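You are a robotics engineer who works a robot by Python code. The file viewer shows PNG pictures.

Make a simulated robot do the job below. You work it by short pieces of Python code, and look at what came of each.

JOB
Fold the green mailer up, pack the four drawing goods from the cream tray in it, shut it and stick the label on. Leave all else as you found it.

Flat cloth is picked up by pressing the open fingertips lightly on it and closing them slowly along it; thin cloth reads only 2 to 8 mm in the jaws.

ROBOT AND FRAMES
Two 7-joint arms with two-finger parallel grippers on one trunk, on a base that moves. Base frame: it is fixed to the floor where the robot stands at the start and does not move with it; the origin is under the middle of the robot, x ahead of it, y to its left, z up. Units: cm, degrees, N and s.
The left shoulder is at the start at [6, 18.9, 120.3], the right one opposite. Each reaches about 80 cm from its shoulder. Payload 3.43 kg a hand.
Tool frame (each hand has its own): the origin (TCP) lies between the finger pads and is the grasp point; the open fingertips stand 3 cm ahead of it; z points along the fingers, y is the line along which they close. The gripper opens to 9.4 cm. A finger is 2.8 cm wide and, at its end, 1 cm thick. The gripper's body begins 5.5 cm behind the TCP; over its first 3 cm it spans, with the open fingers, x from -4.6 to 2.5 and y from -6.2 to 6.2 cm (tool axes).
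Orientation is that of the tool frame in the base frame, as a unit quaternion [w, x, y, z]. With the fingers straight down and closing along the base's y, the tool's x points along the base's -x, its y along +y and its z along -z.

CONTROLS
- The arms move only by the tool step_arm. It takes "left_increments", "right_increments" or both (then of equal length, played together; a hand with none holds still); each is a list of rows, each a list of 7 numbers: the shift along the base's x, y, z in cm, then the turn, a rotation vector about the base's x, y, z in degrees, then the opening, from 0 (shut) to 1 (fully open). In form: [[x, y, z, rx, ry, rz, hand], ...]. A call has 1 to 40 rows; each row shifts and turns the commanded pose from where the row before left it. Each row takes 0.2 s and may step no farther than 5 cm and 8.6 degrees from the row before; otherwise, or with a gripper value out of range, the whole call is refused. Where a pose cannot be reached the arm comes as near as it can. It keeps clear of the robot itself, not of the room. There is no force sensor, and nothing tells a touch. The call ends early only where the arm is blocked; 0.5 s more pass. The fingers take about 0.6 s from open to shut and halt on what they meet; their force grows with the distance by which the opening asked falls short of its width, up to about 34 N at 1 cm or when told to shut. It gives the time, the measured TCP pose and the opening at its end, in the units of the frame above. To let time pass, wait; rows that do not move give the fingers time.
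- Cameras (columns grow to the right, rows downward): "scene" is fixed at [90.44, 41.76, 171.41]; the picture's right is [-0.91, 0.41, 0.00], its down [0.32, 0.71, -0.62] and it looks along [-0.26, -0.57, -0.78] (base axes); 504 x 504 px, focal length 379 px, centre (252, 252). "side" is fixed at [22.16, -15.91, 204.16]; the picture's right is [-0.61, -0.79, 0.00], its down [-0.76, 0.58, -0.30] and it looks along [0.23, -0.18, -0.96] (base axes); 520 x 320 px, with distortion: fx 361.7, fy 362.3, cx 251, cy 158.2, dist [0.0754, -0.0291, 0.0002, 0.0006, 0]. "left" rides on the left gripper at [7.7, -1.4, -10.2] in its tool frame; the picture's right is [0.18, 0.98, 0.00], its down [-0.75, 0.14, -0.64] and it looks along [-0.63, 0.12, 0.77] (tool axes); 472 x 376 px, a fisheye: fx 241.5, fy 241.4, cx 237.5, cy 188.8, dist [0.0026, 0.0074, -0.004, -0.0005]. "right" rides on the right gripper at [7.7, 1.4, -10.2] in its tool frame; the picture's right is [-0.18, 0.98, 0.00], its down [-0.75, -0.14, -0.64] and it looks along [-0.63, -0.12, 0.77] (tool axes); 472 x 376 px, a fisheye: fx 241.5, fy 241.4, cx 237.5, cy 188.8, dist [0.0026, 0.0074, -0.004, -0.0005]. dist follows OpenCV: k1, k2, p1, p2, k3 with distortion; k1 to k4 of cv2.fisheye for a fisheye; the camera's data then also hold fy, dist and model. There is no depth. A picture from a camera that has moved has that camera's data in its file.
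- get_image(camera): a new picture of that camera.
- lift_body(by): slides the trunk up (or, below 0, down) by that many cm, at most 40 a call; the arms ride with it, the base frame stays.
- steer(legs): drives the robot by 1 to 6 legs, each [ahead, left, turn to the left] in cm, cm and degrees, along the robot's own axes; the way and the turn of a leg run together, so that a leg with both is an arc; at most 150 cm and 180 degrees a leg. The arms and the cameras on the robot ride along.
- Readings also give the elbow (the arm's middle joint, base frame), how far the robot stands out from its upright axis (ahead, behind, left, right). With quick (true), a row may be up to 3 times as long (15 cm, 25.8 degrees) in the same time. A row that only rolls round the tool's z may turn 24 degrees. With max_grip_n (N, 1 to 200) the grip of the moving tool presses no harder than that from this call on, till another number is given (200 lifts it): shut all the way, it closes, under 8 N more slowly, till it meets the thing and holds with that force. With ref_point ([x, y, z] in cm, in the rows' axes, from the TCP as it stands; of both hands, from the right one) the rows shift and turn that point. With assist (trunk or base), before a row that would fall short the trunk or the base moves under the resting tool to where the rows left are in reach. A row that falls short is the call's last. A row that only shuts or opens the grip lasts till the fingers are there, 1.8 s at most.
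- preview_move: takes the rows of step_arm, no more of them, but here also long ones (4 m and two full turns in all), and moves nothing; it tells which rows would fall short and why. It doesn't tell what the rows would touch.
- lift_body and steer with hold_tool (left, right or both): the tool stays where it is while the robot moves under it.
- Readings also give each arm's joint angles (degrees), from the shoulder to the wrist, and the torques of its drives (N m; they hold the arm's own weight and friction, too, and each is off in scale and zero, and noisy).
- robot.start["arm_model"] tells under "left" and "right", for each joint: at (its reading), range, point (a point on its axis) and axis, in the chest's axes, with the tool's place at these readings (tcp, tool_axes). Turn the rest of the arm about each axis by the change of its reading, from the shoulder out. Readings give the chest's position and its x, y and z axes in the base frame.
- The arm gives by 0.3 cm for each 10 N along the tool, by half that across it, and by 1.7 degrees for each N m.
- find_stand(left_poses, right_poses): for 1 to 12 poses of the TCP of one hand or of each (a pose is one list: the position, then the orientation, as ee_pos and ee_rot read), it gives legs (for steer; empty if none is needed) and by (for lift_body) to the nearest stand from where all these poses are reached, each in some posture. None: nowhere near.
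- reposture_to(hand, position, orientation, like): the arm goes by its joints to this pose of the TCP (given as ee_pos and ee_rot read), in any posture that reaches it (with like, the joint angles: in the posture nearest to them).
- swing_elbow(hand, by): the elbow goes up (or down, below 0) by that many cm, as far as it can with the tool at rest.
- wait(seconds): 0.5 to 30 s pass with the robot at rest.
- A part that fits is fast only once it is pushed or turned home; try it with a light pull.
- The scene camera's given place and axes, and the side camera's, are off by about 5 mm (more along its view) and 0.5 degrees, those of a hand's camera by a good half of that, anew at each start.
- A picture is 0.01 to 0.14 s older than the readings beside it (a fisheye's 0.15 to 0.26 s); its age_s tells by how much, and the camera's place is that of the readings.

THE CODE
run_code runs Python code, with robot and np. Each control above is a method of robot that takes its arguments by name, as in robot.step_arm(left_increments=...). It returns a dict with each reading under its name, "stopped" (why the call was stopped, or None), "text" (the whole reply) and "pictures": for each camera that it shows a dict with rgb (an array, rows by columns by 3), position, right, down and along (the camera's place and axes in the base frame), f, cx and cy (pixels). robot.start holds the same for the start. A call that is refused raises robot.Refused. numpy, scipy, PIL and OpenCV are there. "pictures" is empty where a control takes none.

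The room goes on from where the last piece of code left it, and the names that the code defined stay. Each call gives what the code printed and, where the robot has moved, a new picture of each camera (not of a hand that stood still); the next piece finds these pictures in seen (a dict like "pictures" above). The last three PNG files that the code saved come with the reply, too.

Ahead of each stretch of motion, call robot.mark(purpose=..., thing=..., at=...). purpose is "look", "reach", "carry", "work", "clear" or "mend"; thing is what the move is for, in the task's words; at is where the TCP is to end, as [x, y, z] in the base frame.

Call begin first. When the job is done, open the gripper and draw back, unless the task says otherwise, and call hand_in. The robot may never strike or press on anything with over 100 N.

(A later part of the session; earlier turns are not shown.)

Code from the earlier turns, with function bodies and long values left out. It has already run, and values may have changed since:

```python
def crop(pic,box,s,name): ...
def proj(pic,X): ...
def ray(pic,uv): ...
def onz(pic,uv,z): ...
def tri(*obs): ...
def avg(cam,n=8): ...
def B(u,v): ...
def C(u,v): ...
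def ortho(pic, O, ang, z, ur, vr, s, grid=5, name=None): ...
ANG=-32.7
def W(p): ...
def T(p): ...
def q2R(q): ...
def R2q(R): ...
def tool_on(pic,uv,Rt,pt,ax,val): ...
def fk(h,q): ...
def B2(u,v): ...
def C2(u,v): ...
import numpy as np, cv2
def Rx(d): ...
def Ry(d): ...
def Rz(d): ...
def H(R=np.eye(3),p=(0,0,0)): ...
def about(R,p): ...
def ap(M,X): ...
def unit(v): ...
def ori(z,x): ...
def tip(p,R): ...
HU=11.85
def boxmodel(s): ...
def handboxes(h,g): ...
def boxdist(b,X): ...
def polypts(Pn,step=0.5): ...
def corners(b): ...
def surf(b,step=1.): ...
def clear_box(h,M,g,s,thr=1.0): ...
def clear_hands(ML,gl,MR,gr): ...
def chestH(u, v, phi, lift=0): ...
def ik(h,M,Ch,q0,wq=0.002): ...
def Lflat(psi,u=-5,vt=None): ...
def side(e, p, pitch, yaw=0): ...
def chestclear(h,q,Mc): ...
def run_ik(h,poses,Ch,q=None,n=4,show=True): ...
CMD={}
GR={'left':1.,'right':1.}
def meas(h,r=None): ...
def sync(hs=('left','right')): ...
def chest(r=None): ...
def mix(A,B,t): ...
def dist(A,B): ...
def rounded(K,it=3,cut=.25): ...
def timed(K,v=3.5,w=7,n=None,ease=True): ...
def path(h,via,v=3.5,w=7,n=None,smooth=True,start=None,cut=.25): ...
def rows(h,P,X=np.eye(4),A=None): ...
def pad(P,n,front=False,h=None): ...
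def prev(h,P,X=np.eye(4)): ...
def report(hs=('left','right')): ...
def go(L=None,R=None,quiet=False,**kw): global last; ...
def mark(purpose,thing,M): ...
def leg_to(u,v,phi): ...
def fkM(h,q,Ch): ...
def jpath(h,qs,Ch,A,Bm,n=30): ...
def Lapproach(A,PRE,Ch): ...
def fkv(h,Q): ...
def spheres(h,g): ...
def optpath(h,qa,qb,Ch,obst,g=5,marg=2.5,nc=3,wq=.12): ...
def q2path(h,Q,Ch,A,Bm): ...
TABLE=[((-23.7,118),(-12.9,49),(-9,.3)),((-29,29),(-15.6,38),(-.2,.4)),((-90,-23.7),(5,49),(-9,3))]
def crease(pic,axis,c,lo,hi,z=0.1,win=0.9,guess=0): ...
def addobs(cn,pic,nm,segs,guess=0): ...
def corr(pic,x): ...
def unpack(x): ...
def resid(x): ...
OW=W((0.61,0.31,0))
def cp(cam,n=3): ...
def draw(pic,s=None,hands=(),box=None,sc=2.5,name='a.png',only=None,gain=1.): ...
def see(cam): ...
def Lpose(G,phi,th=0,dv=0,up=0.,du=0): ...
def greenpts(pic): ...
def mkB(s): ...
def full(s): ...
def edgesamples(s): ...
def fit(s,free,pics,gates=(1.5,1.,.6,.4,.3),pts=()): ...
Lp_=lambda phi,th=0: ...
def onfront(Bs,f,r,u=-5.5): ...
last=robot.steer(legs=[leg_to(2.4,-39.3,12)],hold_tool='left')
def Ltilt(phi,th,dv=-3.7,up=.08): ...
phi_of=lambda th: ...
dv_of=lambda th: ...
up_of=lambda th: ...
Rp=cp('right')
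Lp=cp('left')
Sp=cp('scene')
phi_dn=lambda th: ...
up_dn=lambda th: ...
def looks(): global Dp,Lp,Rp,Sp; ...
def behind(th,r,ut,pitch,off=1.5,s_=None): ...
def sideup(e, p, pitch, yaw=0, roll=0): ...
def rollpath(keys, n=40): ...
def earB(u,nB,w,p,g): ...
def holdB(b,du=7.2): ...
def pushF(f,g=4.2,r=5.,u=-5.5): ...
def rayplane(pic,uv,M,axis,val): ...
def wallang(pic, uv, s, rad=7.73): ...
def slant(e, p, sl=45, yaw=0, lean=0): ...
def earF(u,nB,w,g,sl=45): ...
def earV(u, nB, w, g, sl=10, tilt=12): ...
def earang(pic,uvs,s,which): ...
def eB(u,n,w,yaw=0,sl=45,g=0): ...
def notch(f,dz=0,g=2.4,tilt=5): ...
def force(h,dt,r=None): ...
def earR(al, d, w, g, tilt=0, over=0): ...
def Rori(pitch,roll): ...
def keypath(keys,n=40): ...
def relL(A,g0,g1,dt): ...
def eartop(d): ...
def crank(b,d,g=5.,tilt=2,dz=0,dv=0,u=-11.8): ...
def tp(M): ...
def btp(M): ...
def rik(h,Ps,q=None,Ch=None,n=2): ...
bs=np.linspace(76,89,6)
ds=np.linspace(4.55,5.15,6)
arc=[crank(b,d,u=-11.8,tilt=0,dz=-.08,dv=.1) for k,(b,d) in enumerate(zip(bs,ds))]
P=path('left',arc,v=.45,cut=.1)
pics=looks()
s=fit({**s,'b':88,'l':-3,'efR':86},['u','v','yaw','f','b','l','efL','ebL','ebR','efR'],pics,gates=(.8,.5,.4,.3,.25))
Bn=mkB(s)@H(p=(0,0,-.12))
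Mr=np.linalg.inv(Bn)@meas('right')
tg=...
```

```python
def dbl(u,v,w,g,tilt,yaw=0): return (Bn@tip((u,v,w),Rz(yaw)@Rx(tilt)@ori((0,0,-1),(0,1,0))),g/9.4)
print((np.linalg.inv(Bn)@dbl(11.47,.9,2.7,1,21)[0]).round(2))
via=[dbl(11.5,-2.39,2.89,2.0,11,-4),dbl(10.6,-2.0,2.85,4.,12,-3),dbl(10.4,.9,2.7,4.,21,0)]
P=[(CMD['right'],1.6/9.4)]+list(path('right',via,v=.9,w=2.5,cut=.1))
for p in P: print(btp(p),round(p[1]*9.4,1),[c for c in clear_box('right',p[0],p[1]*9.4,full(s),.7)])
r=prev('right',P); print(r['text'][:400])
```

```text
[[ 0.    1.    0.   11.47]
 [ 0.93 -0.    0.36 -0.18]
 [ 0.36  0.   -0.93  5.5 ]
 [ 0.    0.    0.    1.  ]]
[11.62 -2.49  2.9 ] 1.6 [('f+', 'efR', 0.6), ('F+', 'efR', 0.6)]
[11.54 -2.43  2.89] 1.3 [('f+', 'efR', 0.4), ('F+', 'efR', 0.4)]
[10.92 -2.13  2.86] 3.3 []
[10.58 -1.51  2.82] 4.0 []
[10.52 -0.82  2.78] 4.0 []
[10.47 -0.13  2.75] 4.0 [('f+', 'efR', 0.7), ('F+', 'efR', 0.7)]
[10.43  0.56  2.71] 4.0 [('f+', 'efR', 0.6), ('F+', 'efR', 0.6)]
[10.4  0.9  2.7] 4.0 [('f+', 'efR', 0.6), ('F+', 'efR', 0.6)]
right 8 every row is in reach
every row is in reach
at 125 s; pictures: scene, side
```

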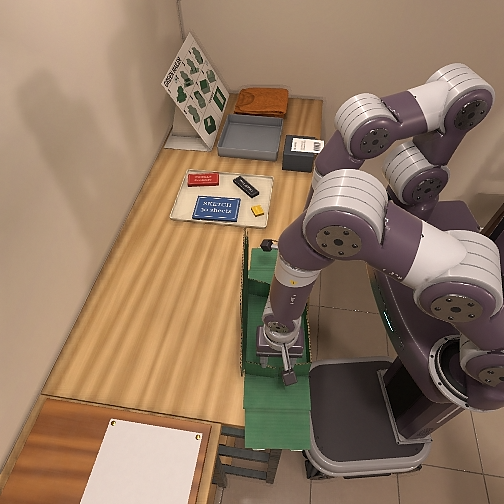

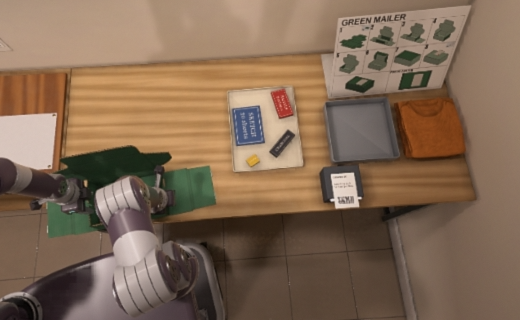

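```python
P[1]=(P[1][0],2.6/9.4); P[2]=(P[2][0],3.7/9.4)
mark('reach','both right ears of the mailer',P[-1][0])
PL=[(H(p=Bn[:3,:3]@np.array([0,-.12,-.12])*min(1,(k+1)/3))@CMD['left'],GR['left']) for k in range(len(P))]
go(L=PL,R=P)
pics=looks()
s=fit({**s,'b':88,'f':90,'efR':84},['u','v','yaw','f','b','l','efL','ebL','ebR','efR'],pics,gates=(1.,.6,.4,.3,.25))
draw(Lp,full(s),sc=2.5,name='a.png'); draw(Rp,full(s),sc=2.5,name='b.png')
```

```text
left tip [-10.79  -6.     7.46] err [ 0.13 -0.14  0.22] 0.5deg open 4.94 q [-23, 43, 13, 118, 2, 6, -76]
right tip [10.93 -2.72  2.6 ] err [-0.09  0.12 -0.1 ] 0.2deg open 3.99 q [-11, -1, 95, 83, -162, 18, -2]
t 127.3 chest [  2.6 -39.3  40.2] stopped None
{'u': 0.66, 'v': -4.44, 'yaw': 7.98, 'f': 90.35, 'b': 88.94, 'l': 1.49, 'efL': 83.06, 'ebL': 83.28, 'ebR': 106.28, 'efR': 83.07} n [(356, 453), (361, 688), (1134, 1401), (694, 795)] med 0.86
at 127 s; pictures: scene, right, side, a.png, b.png
```

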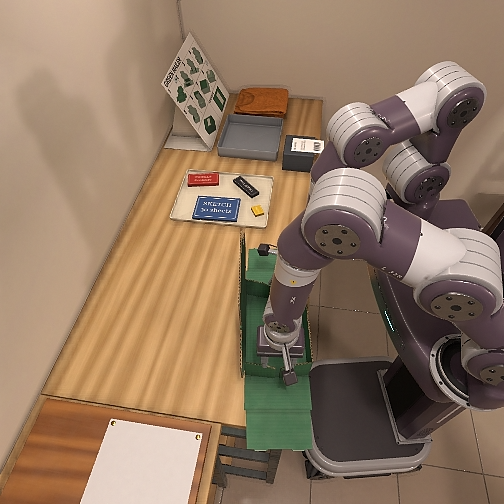

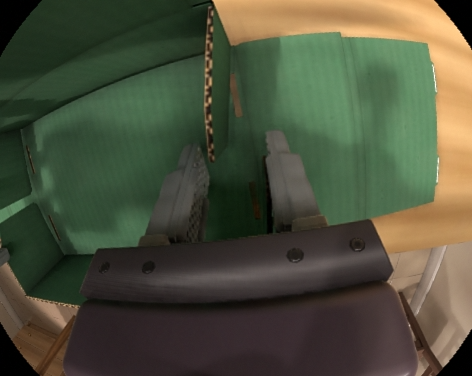

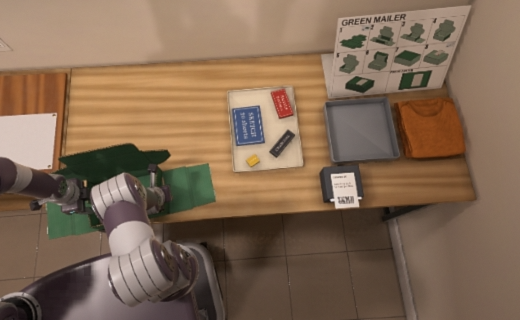

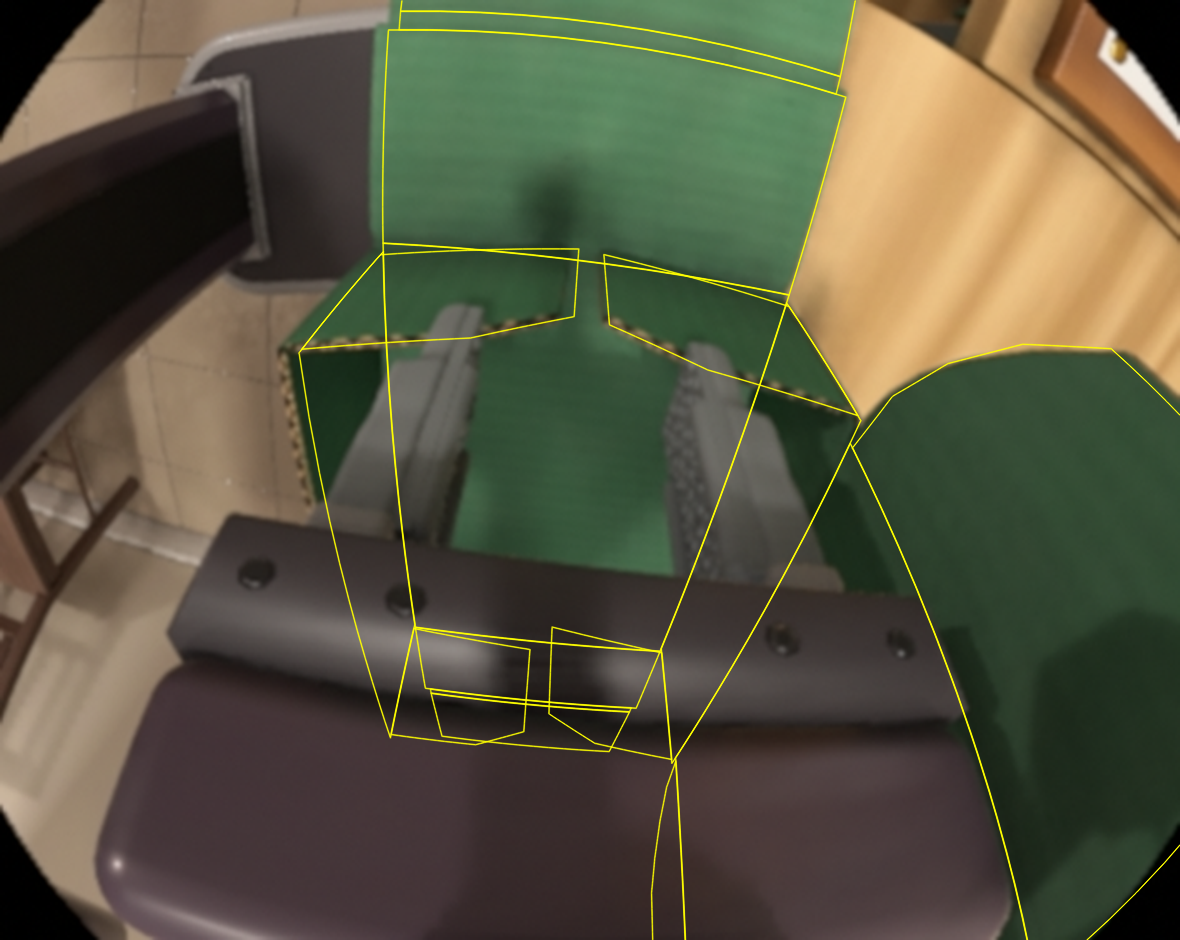

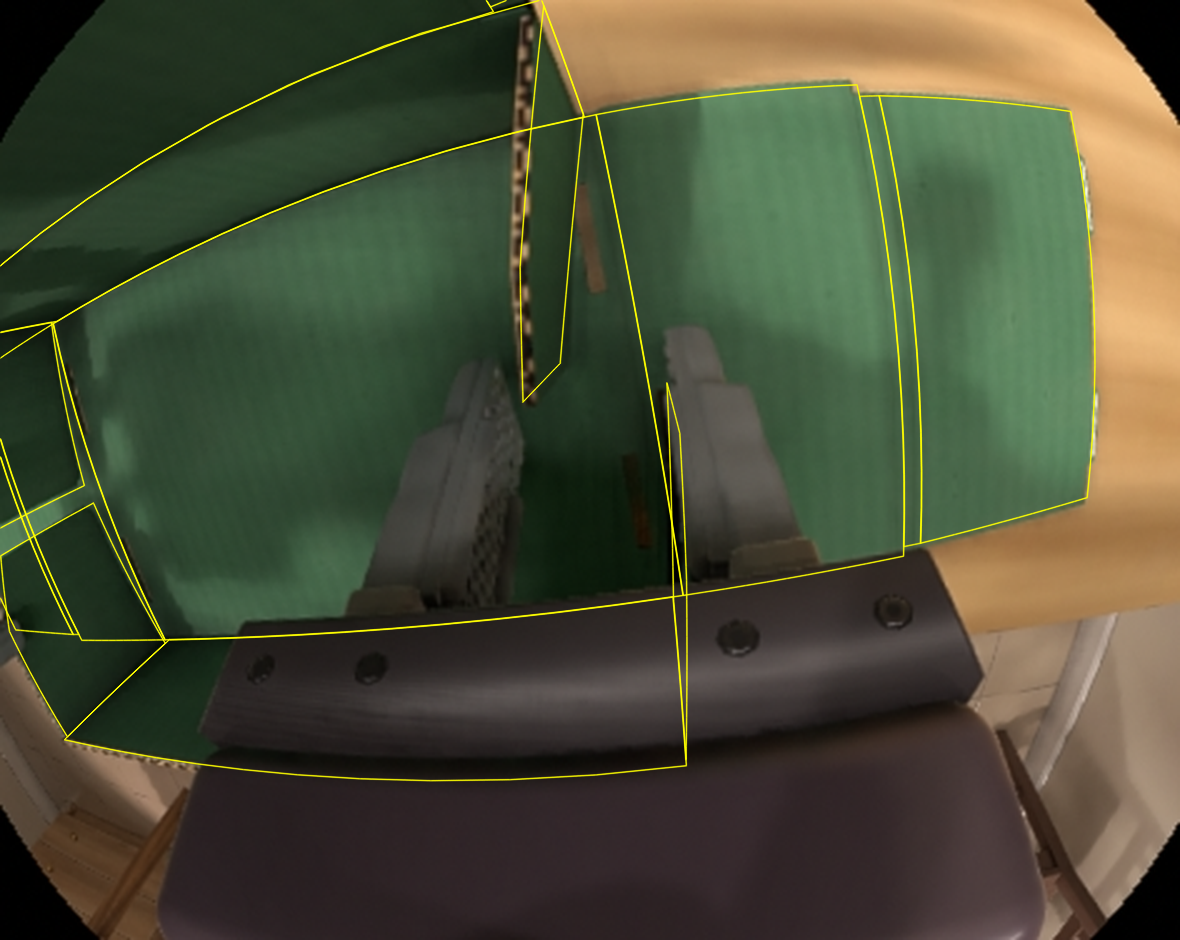

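```python
Bn=mkB(s)@H(p=(0,0,-.12)); print(btp(meas('right')),btp(CMD['right']))
P=path('right',[dbl(10.55,1.0,2.15,3.6,21,0)],n=3)
go(R=P)
pics=looks()
s=fit(s,['u','v','yaw','f','b','l','efL','ebL','ebR','efR'],pics,gates=(1.,.6,.4,.3,.25))
Bn=mkB(s)@H(p=(0,0,-.12)); print(btp(meas('right')),btp(CMD['right']))
draw(Rp,full(s),hands=[('right',meas('right'),3.6)],sc=2.5,name='b.png',gain=1.5)
```

```text
[10.4   0.27  2.6 ] [10.48  0.14  2.7 ]
right tip [11.   -1.82  2.2 ] err [0.04 0.15 0.05] 0.2deg open 4.01 q [-10, 1, 95, 80, -164, 18, -2]
t 128.3 chest [  2.6 -39.4  40.2] stopped None
{'u': 0.62, 'v': -4.51, 'yaw': 8.18, 'f': 90.98, 'b': 89.12, 'l': 0.9, 'efL': 82.3, 'ebL': 82.38, 'ebR': 104.09, 'efR': 82.97} n [(359, 448), (350, 704), (1094, 1384), (684, 791)] med 0.79
[10.65  1.18  2.2 ] [10.6   1.03  2.15]
at 128 s; pictures: scene, right, side, b.png
```

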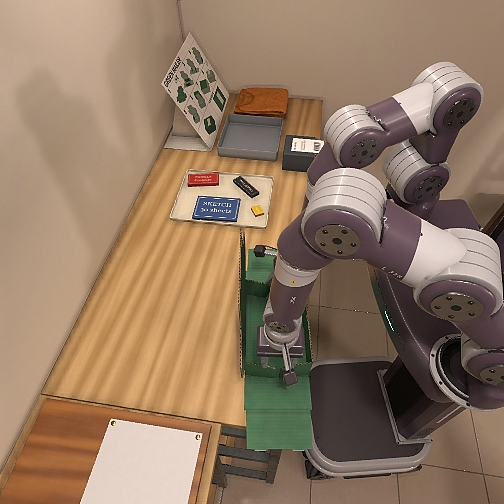

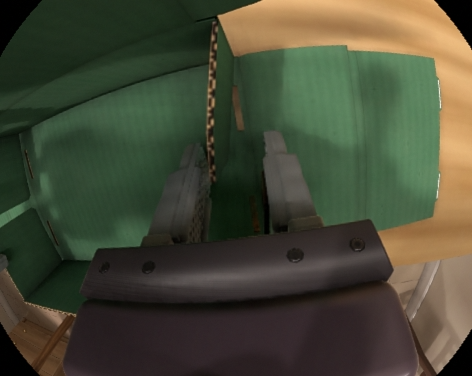

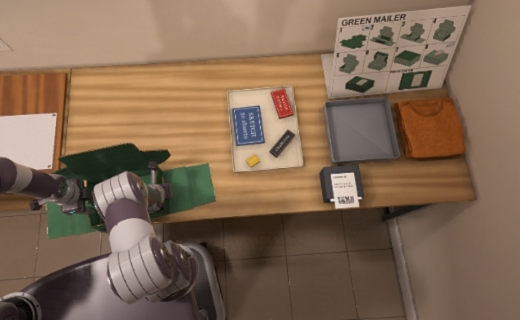

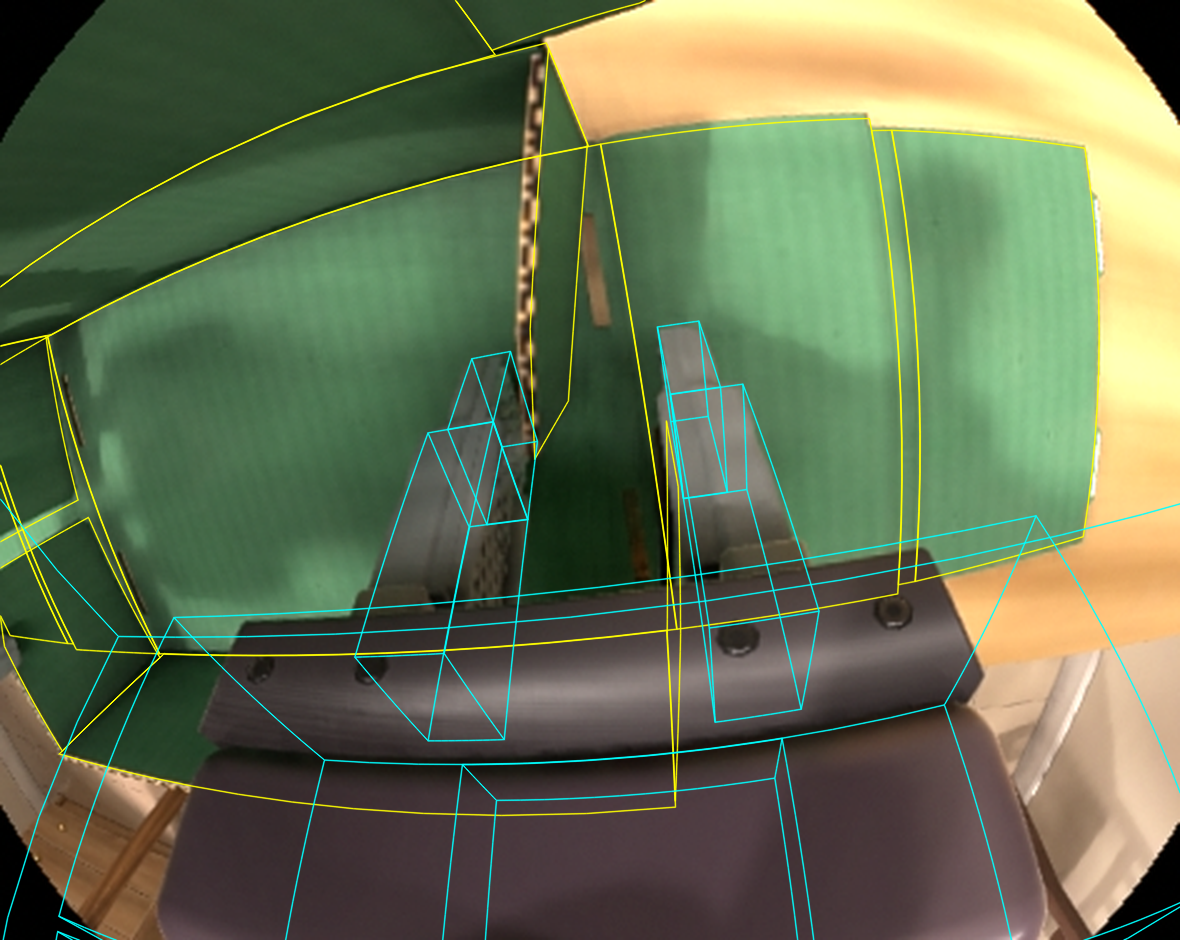

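```python
P=[dbl(10.8,1.05,2.25,3.0,21),dbl(11.05,1.05,2.3,2.2,21),dbl(11.3,1.05,2.35,1.4,21),dbl(11.42,1.05,2.35,1.0,21),dbl(11.42,1.05,2.35,0,21),dbl(11.42,1.05,2.35,0,21)]
PL=[(H(p=(0,0,.14*min(1,(k+1)/2)))@CMD['left'],GR['left']) for k in range(len(P))]
mark('work','both right ears of the mailer (pinch)',P[-1][0])
go(L=PL,R=P)
pics=looks()
s=fit({**s,'ebR':90,'efR':90},['u','v','yaw','f','b','l','efL','ebL','ebR'],pics,gates=(1.,.6,.4,.3,.25))
Bn=mkB(s)@H(p=(0,0,-.12)); print(btp(meas('right')),btp(CMD['right']))
draw(Rp,full(s),sc=2.5,name='b.png',gain=1.5);draw(Lp,full(s),sc=2.5,name='a.png',gain=1.3)
```

```text
left tip [-10.77  -6.01   7.47] err [ 0.14 -0.15  0.09] 0.5deg open 4.95 q [-23, 43, 13, 118, 2, 6, -76]
right tip [11.74 -1.69  2.31] err [-0.04  0.14 -0.04] 0.4deg open 0.66 q [-8, -1, 96, 80, -165, 17, -4]
t 130.4 chest [  2.6 -39.3  40.2] stopped None
{'u': 0.56, 'v': -4.58, 'yaw': 7.96, 'f': 90.09, 'b': 89.44, 'l': 0.47, 'efL': 83.21, 'ebL': 83.26, 'ebR': 91.52} n [(361, 488), (335, 698), (898, 1007), (715, 795)] med 0.78
[11.47  1.31  2.31] [11.49  1.16  2.35]
at 130 s; pictures: scene, right, side, b.png, a.png
```

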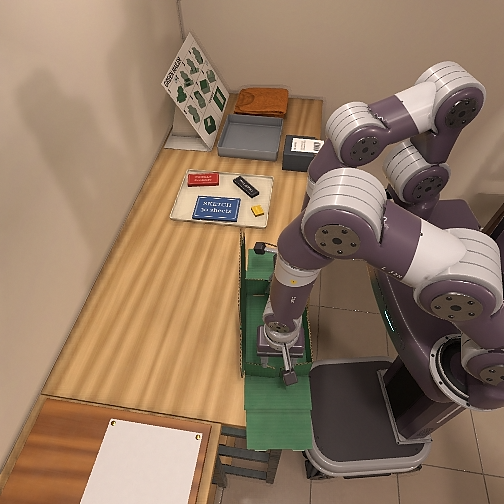

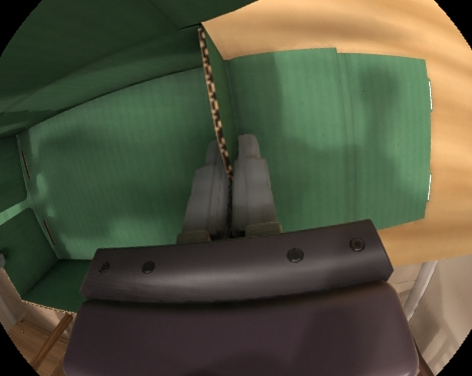

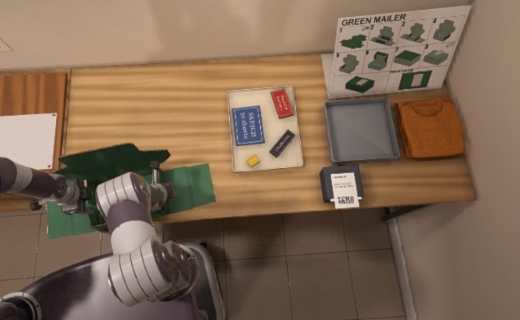

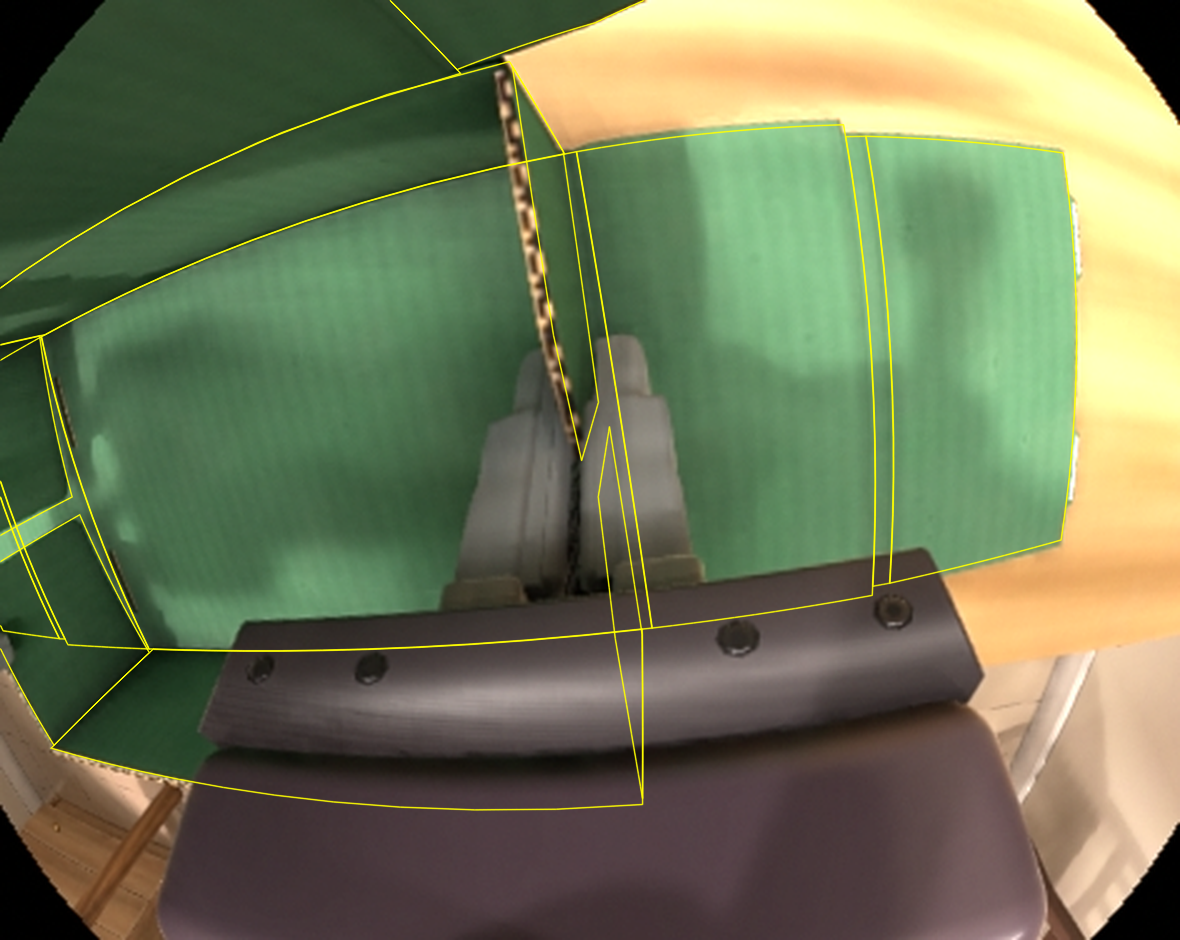

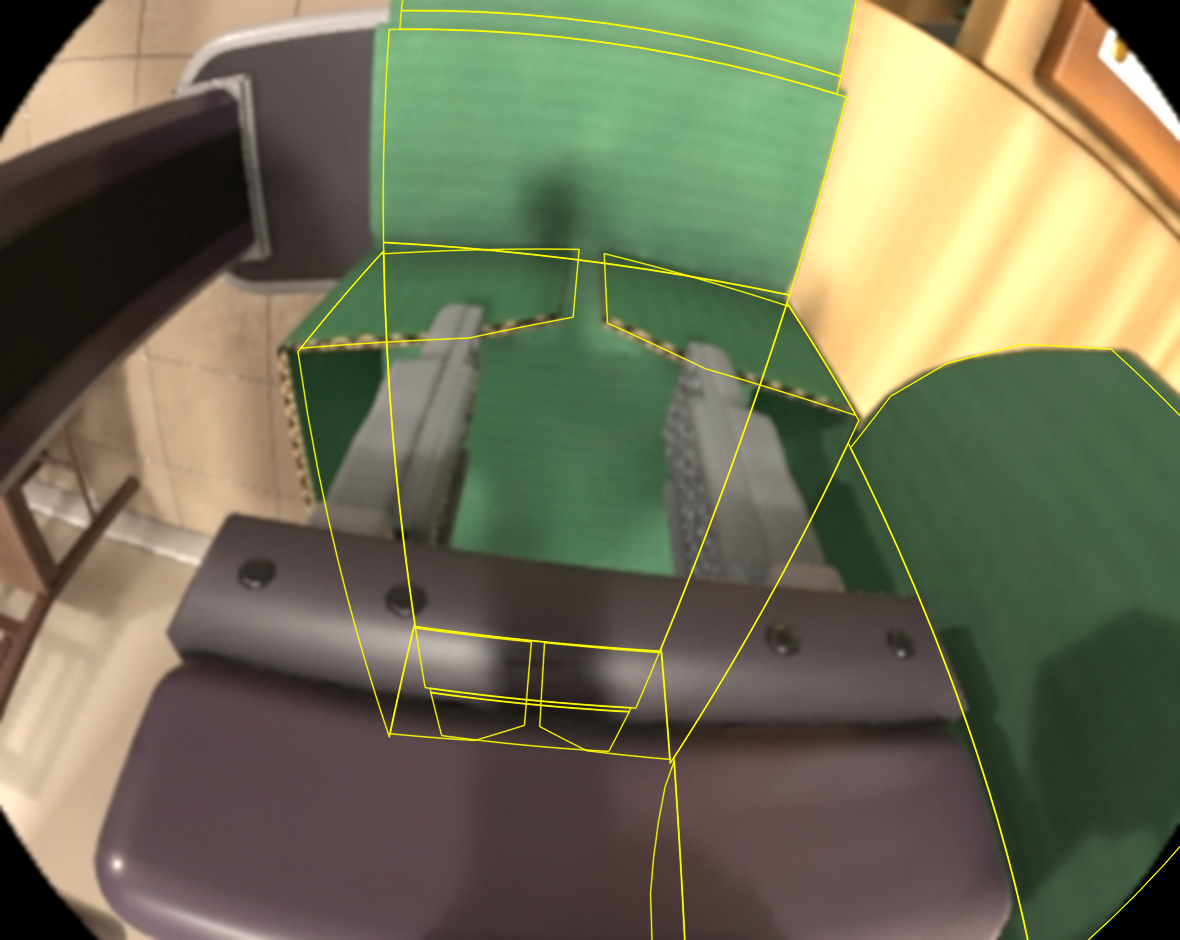

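```python
print(robot.start['arm_model']['left'][0] if isinstance(robot.start['arm_model']['left'],list) else {k:(v if k!='joints' else [j['range'] for j in v]) for k,v in robot.start['arm_model']['left'].items()})
print({k:v for k,v in last.items() if 'elbow' in k})
print(T(np.array(last['left_elbow'])) if 'left_elbow' in last else None)
def fing(e,c,p,g,corner,v=0.):
    # inner finger's tip corner (corner=1: its back, 0: its pad side) at c=(x,w); x counted inward from the side crease
    M=side(e,(0,0,0),p); yv=M[:3,1]*(1 if e>0 else -1)   # direction from centre towards the inner finger
    if yv[0]*(-e)+yv[2]<0: yv=-yv
    pt=np.array([e*HU-e*c[0],v,c[1]])-yv*(g/2+corner*1.0)
    return (Bn@side(e,pt,p),g/9.4)
def sidepath(e):
    K=[]
    for th,p,rho in [(-6,25,13.4),(0,25,13.4),(15,27,13.2),(30,32,13.),(45,40,13.),(60,50,13.),(75,60,13.),(90,70,13.)]:
        a=np.radians(th); K.append(fing(e,(-rho*np.cos(a),.12+rho*np.sin(a)),p,0,1))
    for ph,p,g in [(20,80,.5),(40,88,3.),(60,90,5.),(80,90,5.4)]:
        a=np.radians(ph); K.append(fing(e,(.33+5.2*np.sin(a),8.1+5.2*np.cos(a)),p,g,1))
    for ph,r in [(100,4.3),(120,4.4),(140,4.5),(160,4.7),(175,4.8)]:
        a=np.radians(ph); x=.7+r*np.sin(a); K.append(fing(e,(x,8.0+r*np.cos(a)),90,x+.3,0))
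    return K
K=sidepath(-1)
for k in K: print(btp(k),round(k[1]*9.4,1))
A=meas('left')
app=[Bn@tip((-13,0,11),Rz(10)@ori((0,0,-1),(-1,0,0))),Bn@tip((-21,0,11),Ry(-20)@Rz(45)@ori((0,0,-1),(-1,0,0))),Bn@side(-1,(-29,0,6),45),Bn@side(-1,(-31,0,0),28),Bn@side(-1,(-29,0,-2),25)]
r_=rik('left',app+K,n=4)
```

```text
{'at': [8.19, 43.91, 8.42, 92.25, 0.01, 35.39, -8.2], 'range': [[-129.0, 129.0], [-18.0, 155.0], [-26.0, 95.0], [2.0, 147.0], [-164.0, 164.0], [-115.0, 55.0], [-172.0, 172.0]], 'point': [[5.8, 18.85, -9.94], [5.78, 18.85, 0.06], [16.66, 20.41, 11.52], [31.18, 22.5, 18.5], [38.96, 23.62, 13.47], [49.54, 25.14, -1.49], [49.56, 25.15, -8.49]], 'axis': [[-0.0018, -0.0003, 1.0], [-0.1425, 0.9898, 0.0001], [-0.1425, 0.9898, 0.0001], [-0.1425, 0.9898, 0.0001], [-0.5753, -0.0828, 0.8137], [-0.1426, 0.9898, 0.0], [-0.0026, -0.0003, 1.0]], 'slides': [False, False, False, False, False, False, False], 'tcp': [49.59, 25.15, -21.99], 'tool_axes': [[-1.0, 0.0, -0.0026], [0.0, 1.0, 0.0003], [0.0026, 0.0003, -1.0]]}
{'left_elbow': [66.58, 16.38, 137.42], 'right_elbow': [49.14, -4.13, 131.49]}
[-12.16764486 -11.79399518  57.37      ]
[-25.56   0.    -2.19] 0.0
[-25.63   0.    -0.79] 0.0
[-25.01  -0.     2.65] 0.0
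[-23.6   -0.     5.77] 0.0
[-21.65   0.     8.55] 0.0
[-19.08   0.    10.74] 0.0
[-16.04   0.    12.18] 0.0
[-12.75  -0.    12.78] 0.0
[-10.93   0.    12.77] 0.5
[-10.64  -0.    12.  ] 3.0
[-10.48   0.    10.7 ] 5.0
[-10.06   0.     9.  ] 5.4
[-9.49  0.    7.25] 5.2
[-9.7 -0.   5.8] 4.8
[-10.16  -0.     4.55] 3.9
[-10.81  -0.     3.58] 2.6
[-11.4   -0.     3.22] 1.4
   left 0 0.0 12.8 [-20, 32, 21, 116, 0, 10, -64]
   left 1 0.0 13.6 [9, 21, 44, 102, 49, 26, -105]
   left 2 0.0 18.0 [34, 52, 32, 83, 44, 54, -77]
   left 3 4.6 19.4 [40, 89, -12, 98, 48, 54, -88]
   left 4 5.0 18.5 [38, 93, -12, 97, 51, 54, -90]
   left 5 4.3 17.9 [34, 94, -12, 99, 56, 54, -92]
   left 6 4.2 18.1 [34, 91, -12, 101, 56, 54, -92]
   left 7 3.5 17.1 [33, 85, -12, 107, 56, 54, -92]
   left 8 1.8 15.9 [31, 79, -12, 112, 56, 54, -90]
   left 9 0.0 15.0 [27, 71, -12, 119, 58, 51, -88]
   left 10 0.0 13.8 [18, 61, -12, 129, 66, 41, -87]
   left 11 0.0 13.4 [7, 54, -13, 136, 74, 31, -84]
   left 12 0.0 13.0 [-6, 49, -14, 139, 77, 21, -74]
   left 13 0.0 12.8 [-17, 48, -14, 137, 57, 12, -44]
   left 14 0.0 12.7 [-23, 49, -13, 135, 12, 9, 7]
   left 15 0.0 12.6 [-25, 51, -13, 133, 0, 8, 21]
   left 16 0.0 12.6 [-25, 54, -12, 132, 0, 6, 21]
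   left 17 0.0 12.6 [-26, 57, -11, 130, 1, 4, 22]
   left 18 0.0 12.6 [-26, 59, -11, 129, 1, 3, 21]
   left 19 0.0 12.5 [-25, 61, -10, 128, 3, 1, 18]
   left 20 0.0 12.4 [-24, 56, 3, 120, 8, 0, 12]
   left 21 0.0 12.4 [-23, 53, 11, 116, 10, 0, 10]
at 130 s; pictures: none, as the robot has not moved
```

```python
def fing(e,c,p,g,corner,lean=0,v=0.):
    R_=side(e,(0,0,0),p)[:3,:3]; yv=R_[:,1].copy()
    if yv[0]*(-e)+yv[2]<0: yv=-yv
    R_=Rx(lean)@R_; yv=Rx(lean)@yv
    pt=np.array([e*HU-e*c[0],v,c[1]])-yv*(g/2+corner*1.0)
    return (Bn@tip(pt,R_),g/9.4)
def sidepath(e,LN=20):
    K=[]
    for th,p,rho,ln in [(-6,20,13.4,0),(0,20,13.4,0),(15,22,13.2,0),(30,26,13.,.1),(45,33,13.,.3),(60,42,13.,.5),(75,52,13.,.7),(90,63,13.,.9)]:
        a=np.radians(th); K.append(fing(e,(-rho*np.cos(a),.12+rho*np.sin(a)),p,0,1,ln*LN))
    for ph,p,g in [(20,74,.5),(40,84,3.),(60,90,5.),(80,90,5.4)]:
        a=np.radians(ph); K.append(fing(e,(.33+5.2*np.sin(a),8.4+5.2*np.cos(a)),p,g,1,LN))
    for ph,r in [(100,4.3),(120,4.4),(140,4.5),(160,4.7),(175,4.8)]:
        a=np.radians(ph); x=.7+r*np.sin(a); K.append(fing(e,(x,8.3+r*np.cos(a)),90,x+.3,0,LN))
    return K
K=sidepath(-1)
r_=rik('left',K,q=np.array([30,80,0,100,-124,-60,88.]),n=4)
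print(type(r_))
for k in K: print(btp(k),clear_hands(k[0],k[1]*9.4,meas('right'),.7))
print(ik('left',K[0][0],chest(),np.array([30,80,0,100,-124,-60,88.])))
```

```text
left 0 0.0 16.0 [36, 102, -6, 72, -133, -77, 99]
   left 1 0.0 16.7 [37, 99, -5, 76, -133, -77, 98]
   left 2 0.0 18.4 [36, 90, -4, 86, -131, -73, 96]
   left 3 0.0 17.3 [33, 80, -2, 97, -128, -67, 92]
   left 4 0.0 14.9 [30, 69, 0, 110, -120, -58, 84]
   left 5 0.0 12.9 [24, 58, 3, 122, -106, -48, 73]
   left 6 0.0 10.8 [14, 47, 8, 131, -84, -40, 58]
   left 7 0.0 8.0 [-1, 38, 14, 136, -52, -37, 42]
   left 8 0.0 7.0 [-15, 32, 17, 137, -23, -31, 31]
   left 9 0.0 6.5 [-26, 33, 17, 136, 4, -26, 17]
   left 10 0.0 5.9 [-31, 36, 15, 134, 22, -25, 6]
   left 11 0.0 5.2 [-32, 39, 16, 132, 21, -27, 8]
   left 12 0.0 4.7 [-33, 43, 17, 129, 21, -28, 9]
   left 13 0.0 4.6 [-33, 45, 18, 127, 19, -30, 11]
   left 14 0.0 4.6 [-32, 47, 19, 126, 18, -32, 11]
   left 15 0.0 4.7 [-31, 49, 20, 125, 16, -33, 12]
   left 16 0.0 4.7 [-29, 50, 21, 125, 15, -34, 12]
<class 'list'>
[-25.48   0.    -2.22] 32.3
[-25.55   0.    -0.82] 32.0
[-24.93   0.     2.61] 30.5
[-23.51   0.03   5.72] 28.6
[-21.55   0.09   8.48] 26.3
[-18.98   0.13  10.65] 23.5
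[-15.96   0.15  12.08] 20.4
[-12.7    0.14  12.69] 17.0
[-10.9    0.12  12.96] 14.2
[-10.62   0.09  12.14] 11.8
[-10.48  -0.    11.  ] 10.2
[-10.06  -0.     9.3 ] 9.3
[-9.49 -0.    7.55] 8.5
[-9.7 -0.   6.1] 8.7
[-10.16  -0.     4.85] 9.2
[-10.81  -0.     3.88] 9.8
[-11.4    0.     3.52] 10.4
(array([  36.48965567,  102.07412867,   -5.52215155,   72.41076723,
       -132.67279289,  -77.37032746,   98.6672079 ]), np.float64(0.0013242524128771716))
at 130 s; pictures: none, as the robot has not moved
```

```python
ortho(Sp,OW,ANG,OW[2],(-40,5),(-22,15),24,grid=5,name='a.png')
ortho(Lp,OW,ANG,OW[2],(-40,5),(-22,15),24,grid=5,name='b.png')
print(TABLE)
print(boxmodel(full(s))['iL'][1].round(2))
```

```text
[((-23.7, 118), (-12.9, 49), (-9, 0.3)), ((-29, 29), (-15.6, 38), (-0.2, 0.4)), ((-90, -23.7), (5, 49), (-9, 3))]
[[-18.49 -14.57   0.12]
 [-26.01 -15.32   0.12]
 [-27.93  -1.55   0.12]
 [-20.5   -0.21   0.12]]
at 130 s; pictures: a.png, b.png
```

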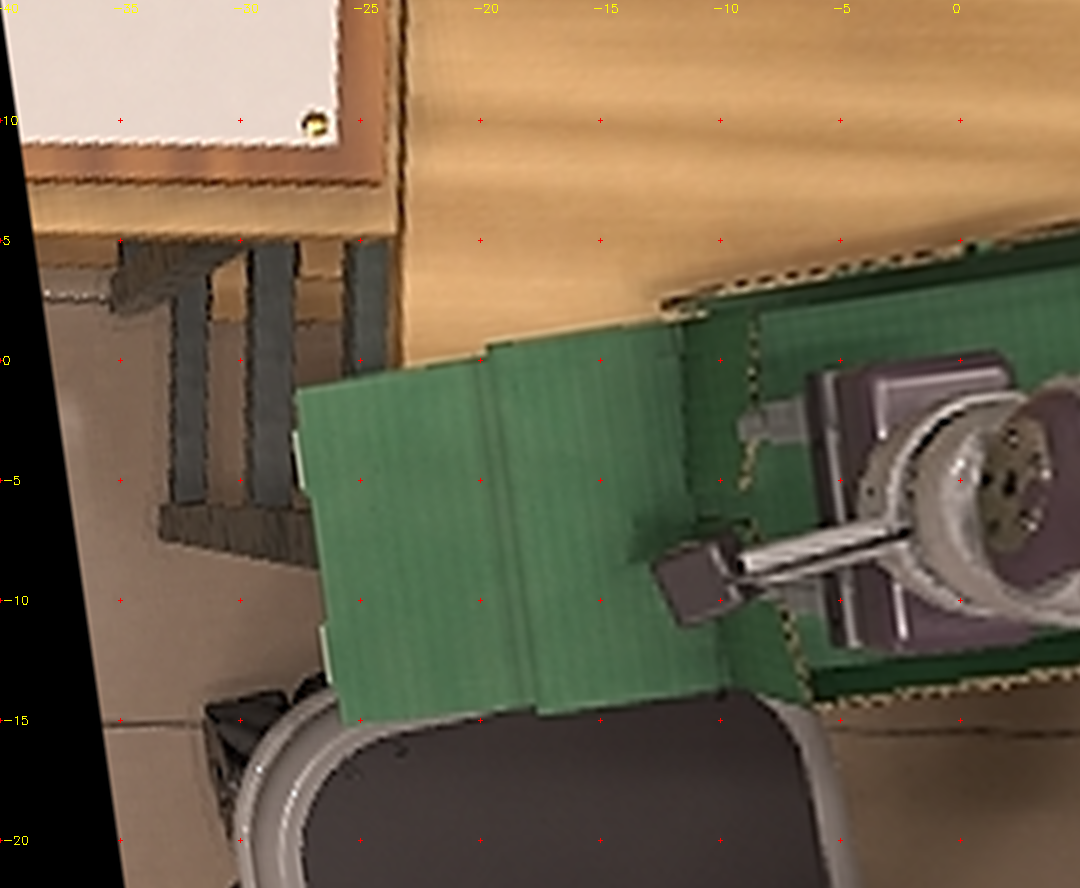

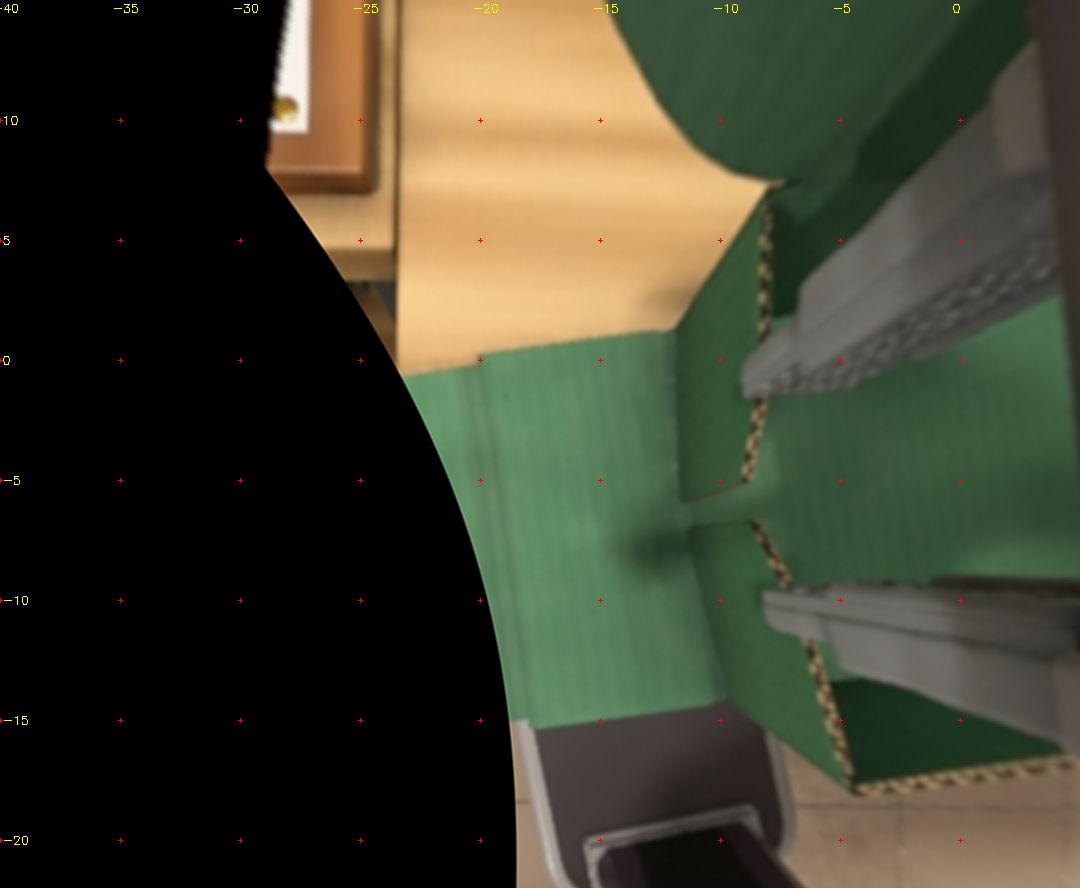

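```python
K=sidepath(-1,14)
V=ori((0,0,-1),(-1,0,0))
app=[(Bn@tip((-11.9,.1,9.6),Rx(5)@V),.5),(Bn@tip((-14.5,-.5,11.5),Rx(17)@Rz(15)@V),.35),(Bn@tip((-20,-1,11),Rx(22)@Ry(-15)@Rz(55)@V),.15),
 (Bn@tip((-26.5,-.5,7),Rx(18)@side(-1,(0,0,0),48)[:3,:3]),0),(Bn@tip((-30.2,0,2),Rx(6)@side(-1,(0,0,0),28)[:3,:3]),0),(Bn@side(-1,(-30.2,0,-2.2),20),0),K[0]]
P=path('left',app,v=3.,w=6.5,cut=.2)
print(len(P))
r_=rik('left',P,n=2)
for p in P: print(btp(p),round(p[1]*9.4,1),clear_box('left',p[0],p[1]*9.4,full(s),1.2))
r=prev('left',P)
```

```text
25
   left 0 0.0 12.0 [-23, 42, 11, 123, -27, 2, -45]
   left 1 0.0 10.3 [-23, 17, 47, 106, -36, 4, -32]
   left 2 0.0 8.8 [-23, 1, 67, 97, -40, 5, -24]
   left 3 0.0 7.7 [-21, -10, 79, 93, -41, 5, -18]
   left 4 0.0 7.2 [-18, -14, 82, 94, -40, 3, -16]
   left 5 0.0 6.9 [-14, -13, 80, 97, -39, -2, -15]
   left 6 0.0 6.7 [-10, -10, 77, 101, -40, -7, -12]
   left 7 0.0 6.4 [-6, -7, 73, 104, -43, -12, -9]
   left 8 0.0 6.1 [-1, -3, 69, 107, -46, -17, -4]
   left 9 0.0 6.0 [4, 2, 66, 109, -51, -21, 1]
   left 10 0.0 6.3 [9, 7, 61, 110, -57, -25, 6]
   left 11 0.0 7.0 [14, 13, 56, 111, -64, -28, 13]
   left 12 0.0 8.2 [19, 20, 51, 111, -73, -30, 21]
   left 13 0.0 9.7 [23, 26, 45, 111, -81, -32, 30]
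   left 14 0.0 11.0 [27, 33, 40, 110, -90, -35, 39]
   left 15 0.0 12.1 [30, 39, 35, 108, -98, -38, 48]
   left 16 0.0 13.1 [33, 45, 31, 105, -106, -41, 57]
   left 17 0.0 14.4 [36, 51, 27, 101, -114, -46, 66]
   left 18 0.0 16.0 [38, 58, 24, 95, -121, -51, 75]
   left 19 0.0 18.0 [39, 66, 20, 87, -128, -58, 83]
   left 20 0.0 19.0 [41, 75, 16, 78, -133, -66, 90]
   left 21 0.0 17.7 [41, 85, 12, 68, -137, -75, 97]
   left 22 0.0 15.6 [41, 97, 8, 57, -138, -83, 103]
   left 23 0.0 15.3 [38, 96, 10, 60, -135, -80, 101]
   left 24 0.0 15.3 [36, 95, 11, 62, -133, -78, 100]
[-11.76   0.21   8.62] 4.8 [('f-', 'efL', 1.1)]
[-12.45  -0.02   9.94] 4.4 []
[-13.29  -0.22  10.61] 3.9 []
[-14.19  -0.41  11.09] 3.5 []
[-15.09  -0.56  11.28] 3.1 []
[-15.94  -0.67  11.29] 2.8 []
[-16.77  -0.76  11.24] 2.5 []
[-17.59  -0.84  11.17] 2.2 []
[-18.43  -0.9   11.05] 1.9 []
[-19.3   -0.94  10.85] 1.7 []
[-20.19  -0.95  10.55] 1.4 []
[-21.09  -0.94  10.13] 1.2 []
[-21.99  -0.91   9.63] 1.0 []
[-22.89  -0.86   9.09] 0.8 []
[-23.78  -0.79   8.54] 0.6 []
[-24.69  -0.7    7.95] 0.4 []
[-25.63  -0.6    7.29] 0.2 []
[-26.6   -0.49   6.47] 0.1 []
[-27.61  -0.36   5.37] 0.0 []
[-28.61  -0.22   4.06] 0.0 []
[-29.54  -0.1    2.62] 0.0 []
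[-3.015e+01 -1.000e-02  7.500e-01] 0.0 []
[-29.75  -0.    -1.76] 0.0 []
[-26.93   0.    -2.21] 0.0 [('f-', 'iL', 0.9)]
[-25.48   0.    -2.22] 0.0 [('f-', 'iL', 0.4), ('F-', 'iL', 0.0)]
left 25 every row is in reach
at 130 s; pictures: scene, side
```

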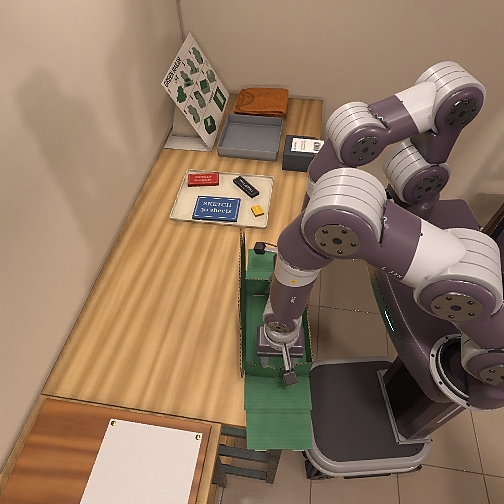

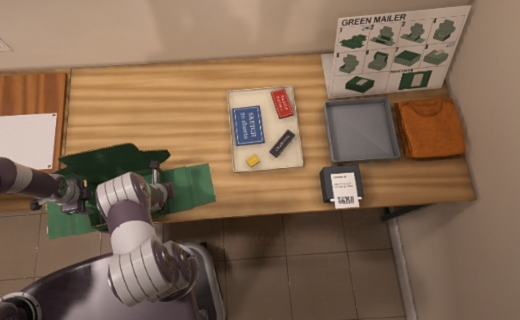

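```python
p_,R_,pts_,axs_=fk('left',last['left_joint angles']); a2=chest()[:3,:3]@axs_[1]; print(a2.round(2))
from scipy.spatial.transform import Rotation as Rot
def rot(ax,deg): return Rot.from_rotvec(np.array(ax)/np.linalg.norm(ax)*np.radians(deg)).as_matrix()
sg=1 if a2[0]>0 else -1
M0=CMD['left']; t0=tp(M0)
app=[(tip(t0+[0,0,2.0],rot(a2*sg,3)@M0[:3,:3]),.5),(tip(t0+[-.3,-.3,3.6],rot(a2*sg,13)@M0[:3,:3]),.4),(Bn@tip((-15,-.5,11.5),Bn[:3,:3].T@rot(a2*sg,19)@Rz(20)@M0[:3,:3]),.3),(Bn@tip((-20.5,-1,10.5),Rx(22)@Ry(-15)@Rz(55)@V),.15),
 (Bn@tip((-26.5,-.5,6.5),Rx(18)@side(-1,(0,0,0),48)[:3,:3]),0),(Bn@tip((-30.0,0,1.5),Rx(6)@side(-1,(0,0,0),28)[:3,:3]),0),(Bn@side(-1,(-29.8,0,-2.6),20),0),(Bn@side(-1,(-25.5,0,-2.9),20),0)]
P=path('left',app,v=2.6,w=6.5,cut=.2)
print(len(P))
r_=rik('left',P,n=2)
for p in P: 
    c=clear_box('left',p[0],p[1]*9.4,full(s),1.2)
    if c: print(btp(p),round(p[1]*9.4,1),c)
r=prev('left',P)
```

```text
[-0.98  0.19  0.  ]
26
   left 0 0.0 12.4 [-23, 35, 24, 114, 0, 5, -74]
   left 1 0.0 10.5 [-22, 30, 26, 119, -2, -3, -72]
   left 2 0.0 8.8 [-21, 26, 28, 123, -3, -12, -69]
   left 3 0.0 8.0 [-19, 25, 30, 126, -5, -16, -63]
   left 4 0.0 7.4 [-17, 24, 31, 127, -6, -20, -58]
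   left 5 0.0 7.0 [-14, 24, 31, 129, -10, -23, -52]
   left 6 0.0 6.7 [-10, 25, 31, 130, -14, -26, -45]
   left 7 0.0 6.3 [-6, 26, 31, 131, -19, -28, -38]
   left 8 0.0 6.0 [-2, 27, 31, 131, -24, -30, -32]
   left 9 0.0 5.8 [2, 29, 30, 132, -29, -32, -26]
   left 10 0.0 5.9 [7, 31, 28, 132, -35, -33, -20]
   left 11 0.0 6.3 [11, 34, 26, 132, -42, -34, -12]
   left 12 0.0 7.3 [16, 38, 23, 131, -52, -34, -3]
   left 13 0.0 8.6 [20, 42, 19, 130, -62, -34, 7]
   left 14 0.0 10.1 [24, 47, 15, 128, -73, -34, 18]
   left 15 0.0 11.3 [28, 52, 11, 126, -84, -36, 30]
   left 16 0.0 12.4 [31, 56, 8, 123, -94, -38, 41]
   left 17 0.0 13.5 [34, 61, 6, 119, -103, -41, 52]
   left 18 0.0 14.8 [36, 66, 3, 113, -112, -45, 63]
   left 19 0.0 16.6 [38, 72, 1, 106, -121, -51, 73]
   left 20 0.0 18.6 [40, 79, -2, 97, -128, -59, 82]
   left 21 0.0 19.4 [41, 87, -4, 87, -134, -67, 90]
   left 22 0.0 17.8 [41, 96, -6, 76, -137, -75, 97]
   left 23 0.0 15.9 [40, 105, -8, 66, -137, -82, 102]
   left 24 0.0 15.7 [38, 104, -6, 68, -134, -79, 100]
   left 25 0.0 15.7 [37, 104, -6, 70, -133, -78, 99]
[-11.55   0.34   8.64] 4.8 [('f-', 'efL', 1.2)]
[-25.5   0.   -2.9] 0.0 [('f-', 'iL', 1.1), ('F-', 'iL', 0.6)]
left 26 left hand would fall short: row 21, 22, 23, 24 (row 21: joint 6 at its end (1 is at the shoulder); short by 0.8 cm and 3.0 degrees; another posture of the arm reaches the last pose; with assist the robot looks for a place from which the rows are in reach)
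at 130 s; pictures: scene, side
```

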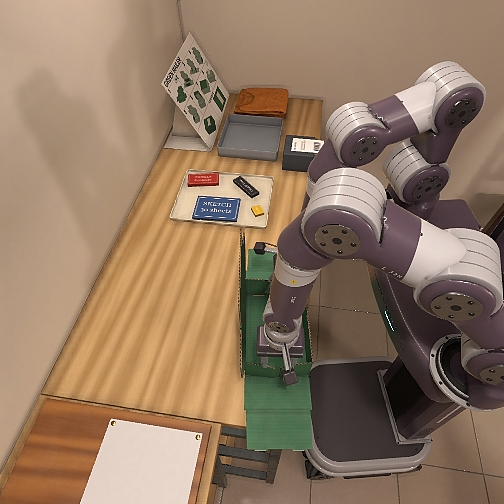

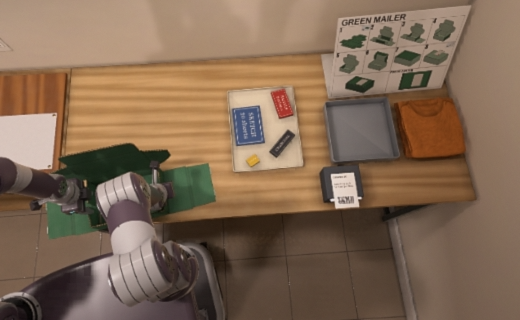

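```python
mark('reach','left side wall of the mailer',P[-1][0])
go(L=P[:4])
pics=looks()
s=fit(s,['u','v','yaw','f','b','l','efL','ebL'],pics,gates=(1.,.6,.4,.3,.25))
draw(Lp,full(s),sc=2.5,name='a.png',gain=1.3)
r=prev('left',P[4:])
```

```text
left tip [-12.56  -6.8   11.15] err [-0.06 -0.21 -0.05] 0.6deg open 3.34 q [-19, -10, 72, 100, -151, -4, 83]
t 132.4 chest [  2.5 -39.4  38.2] stopped None
{'u': 0.44, 'v': -4.7, 'yaw': 8.15, 'f': 89.89, 'b': 89.47, 'l': 0.24, 'efL': 83.66, 'ebL': 82.95} n [(321, 423), (315, 699), (905, 988), (816, 888)] med 0.66
left 22 every row is in reach
at 132 s; pictures: scene, left, side, a.png
```

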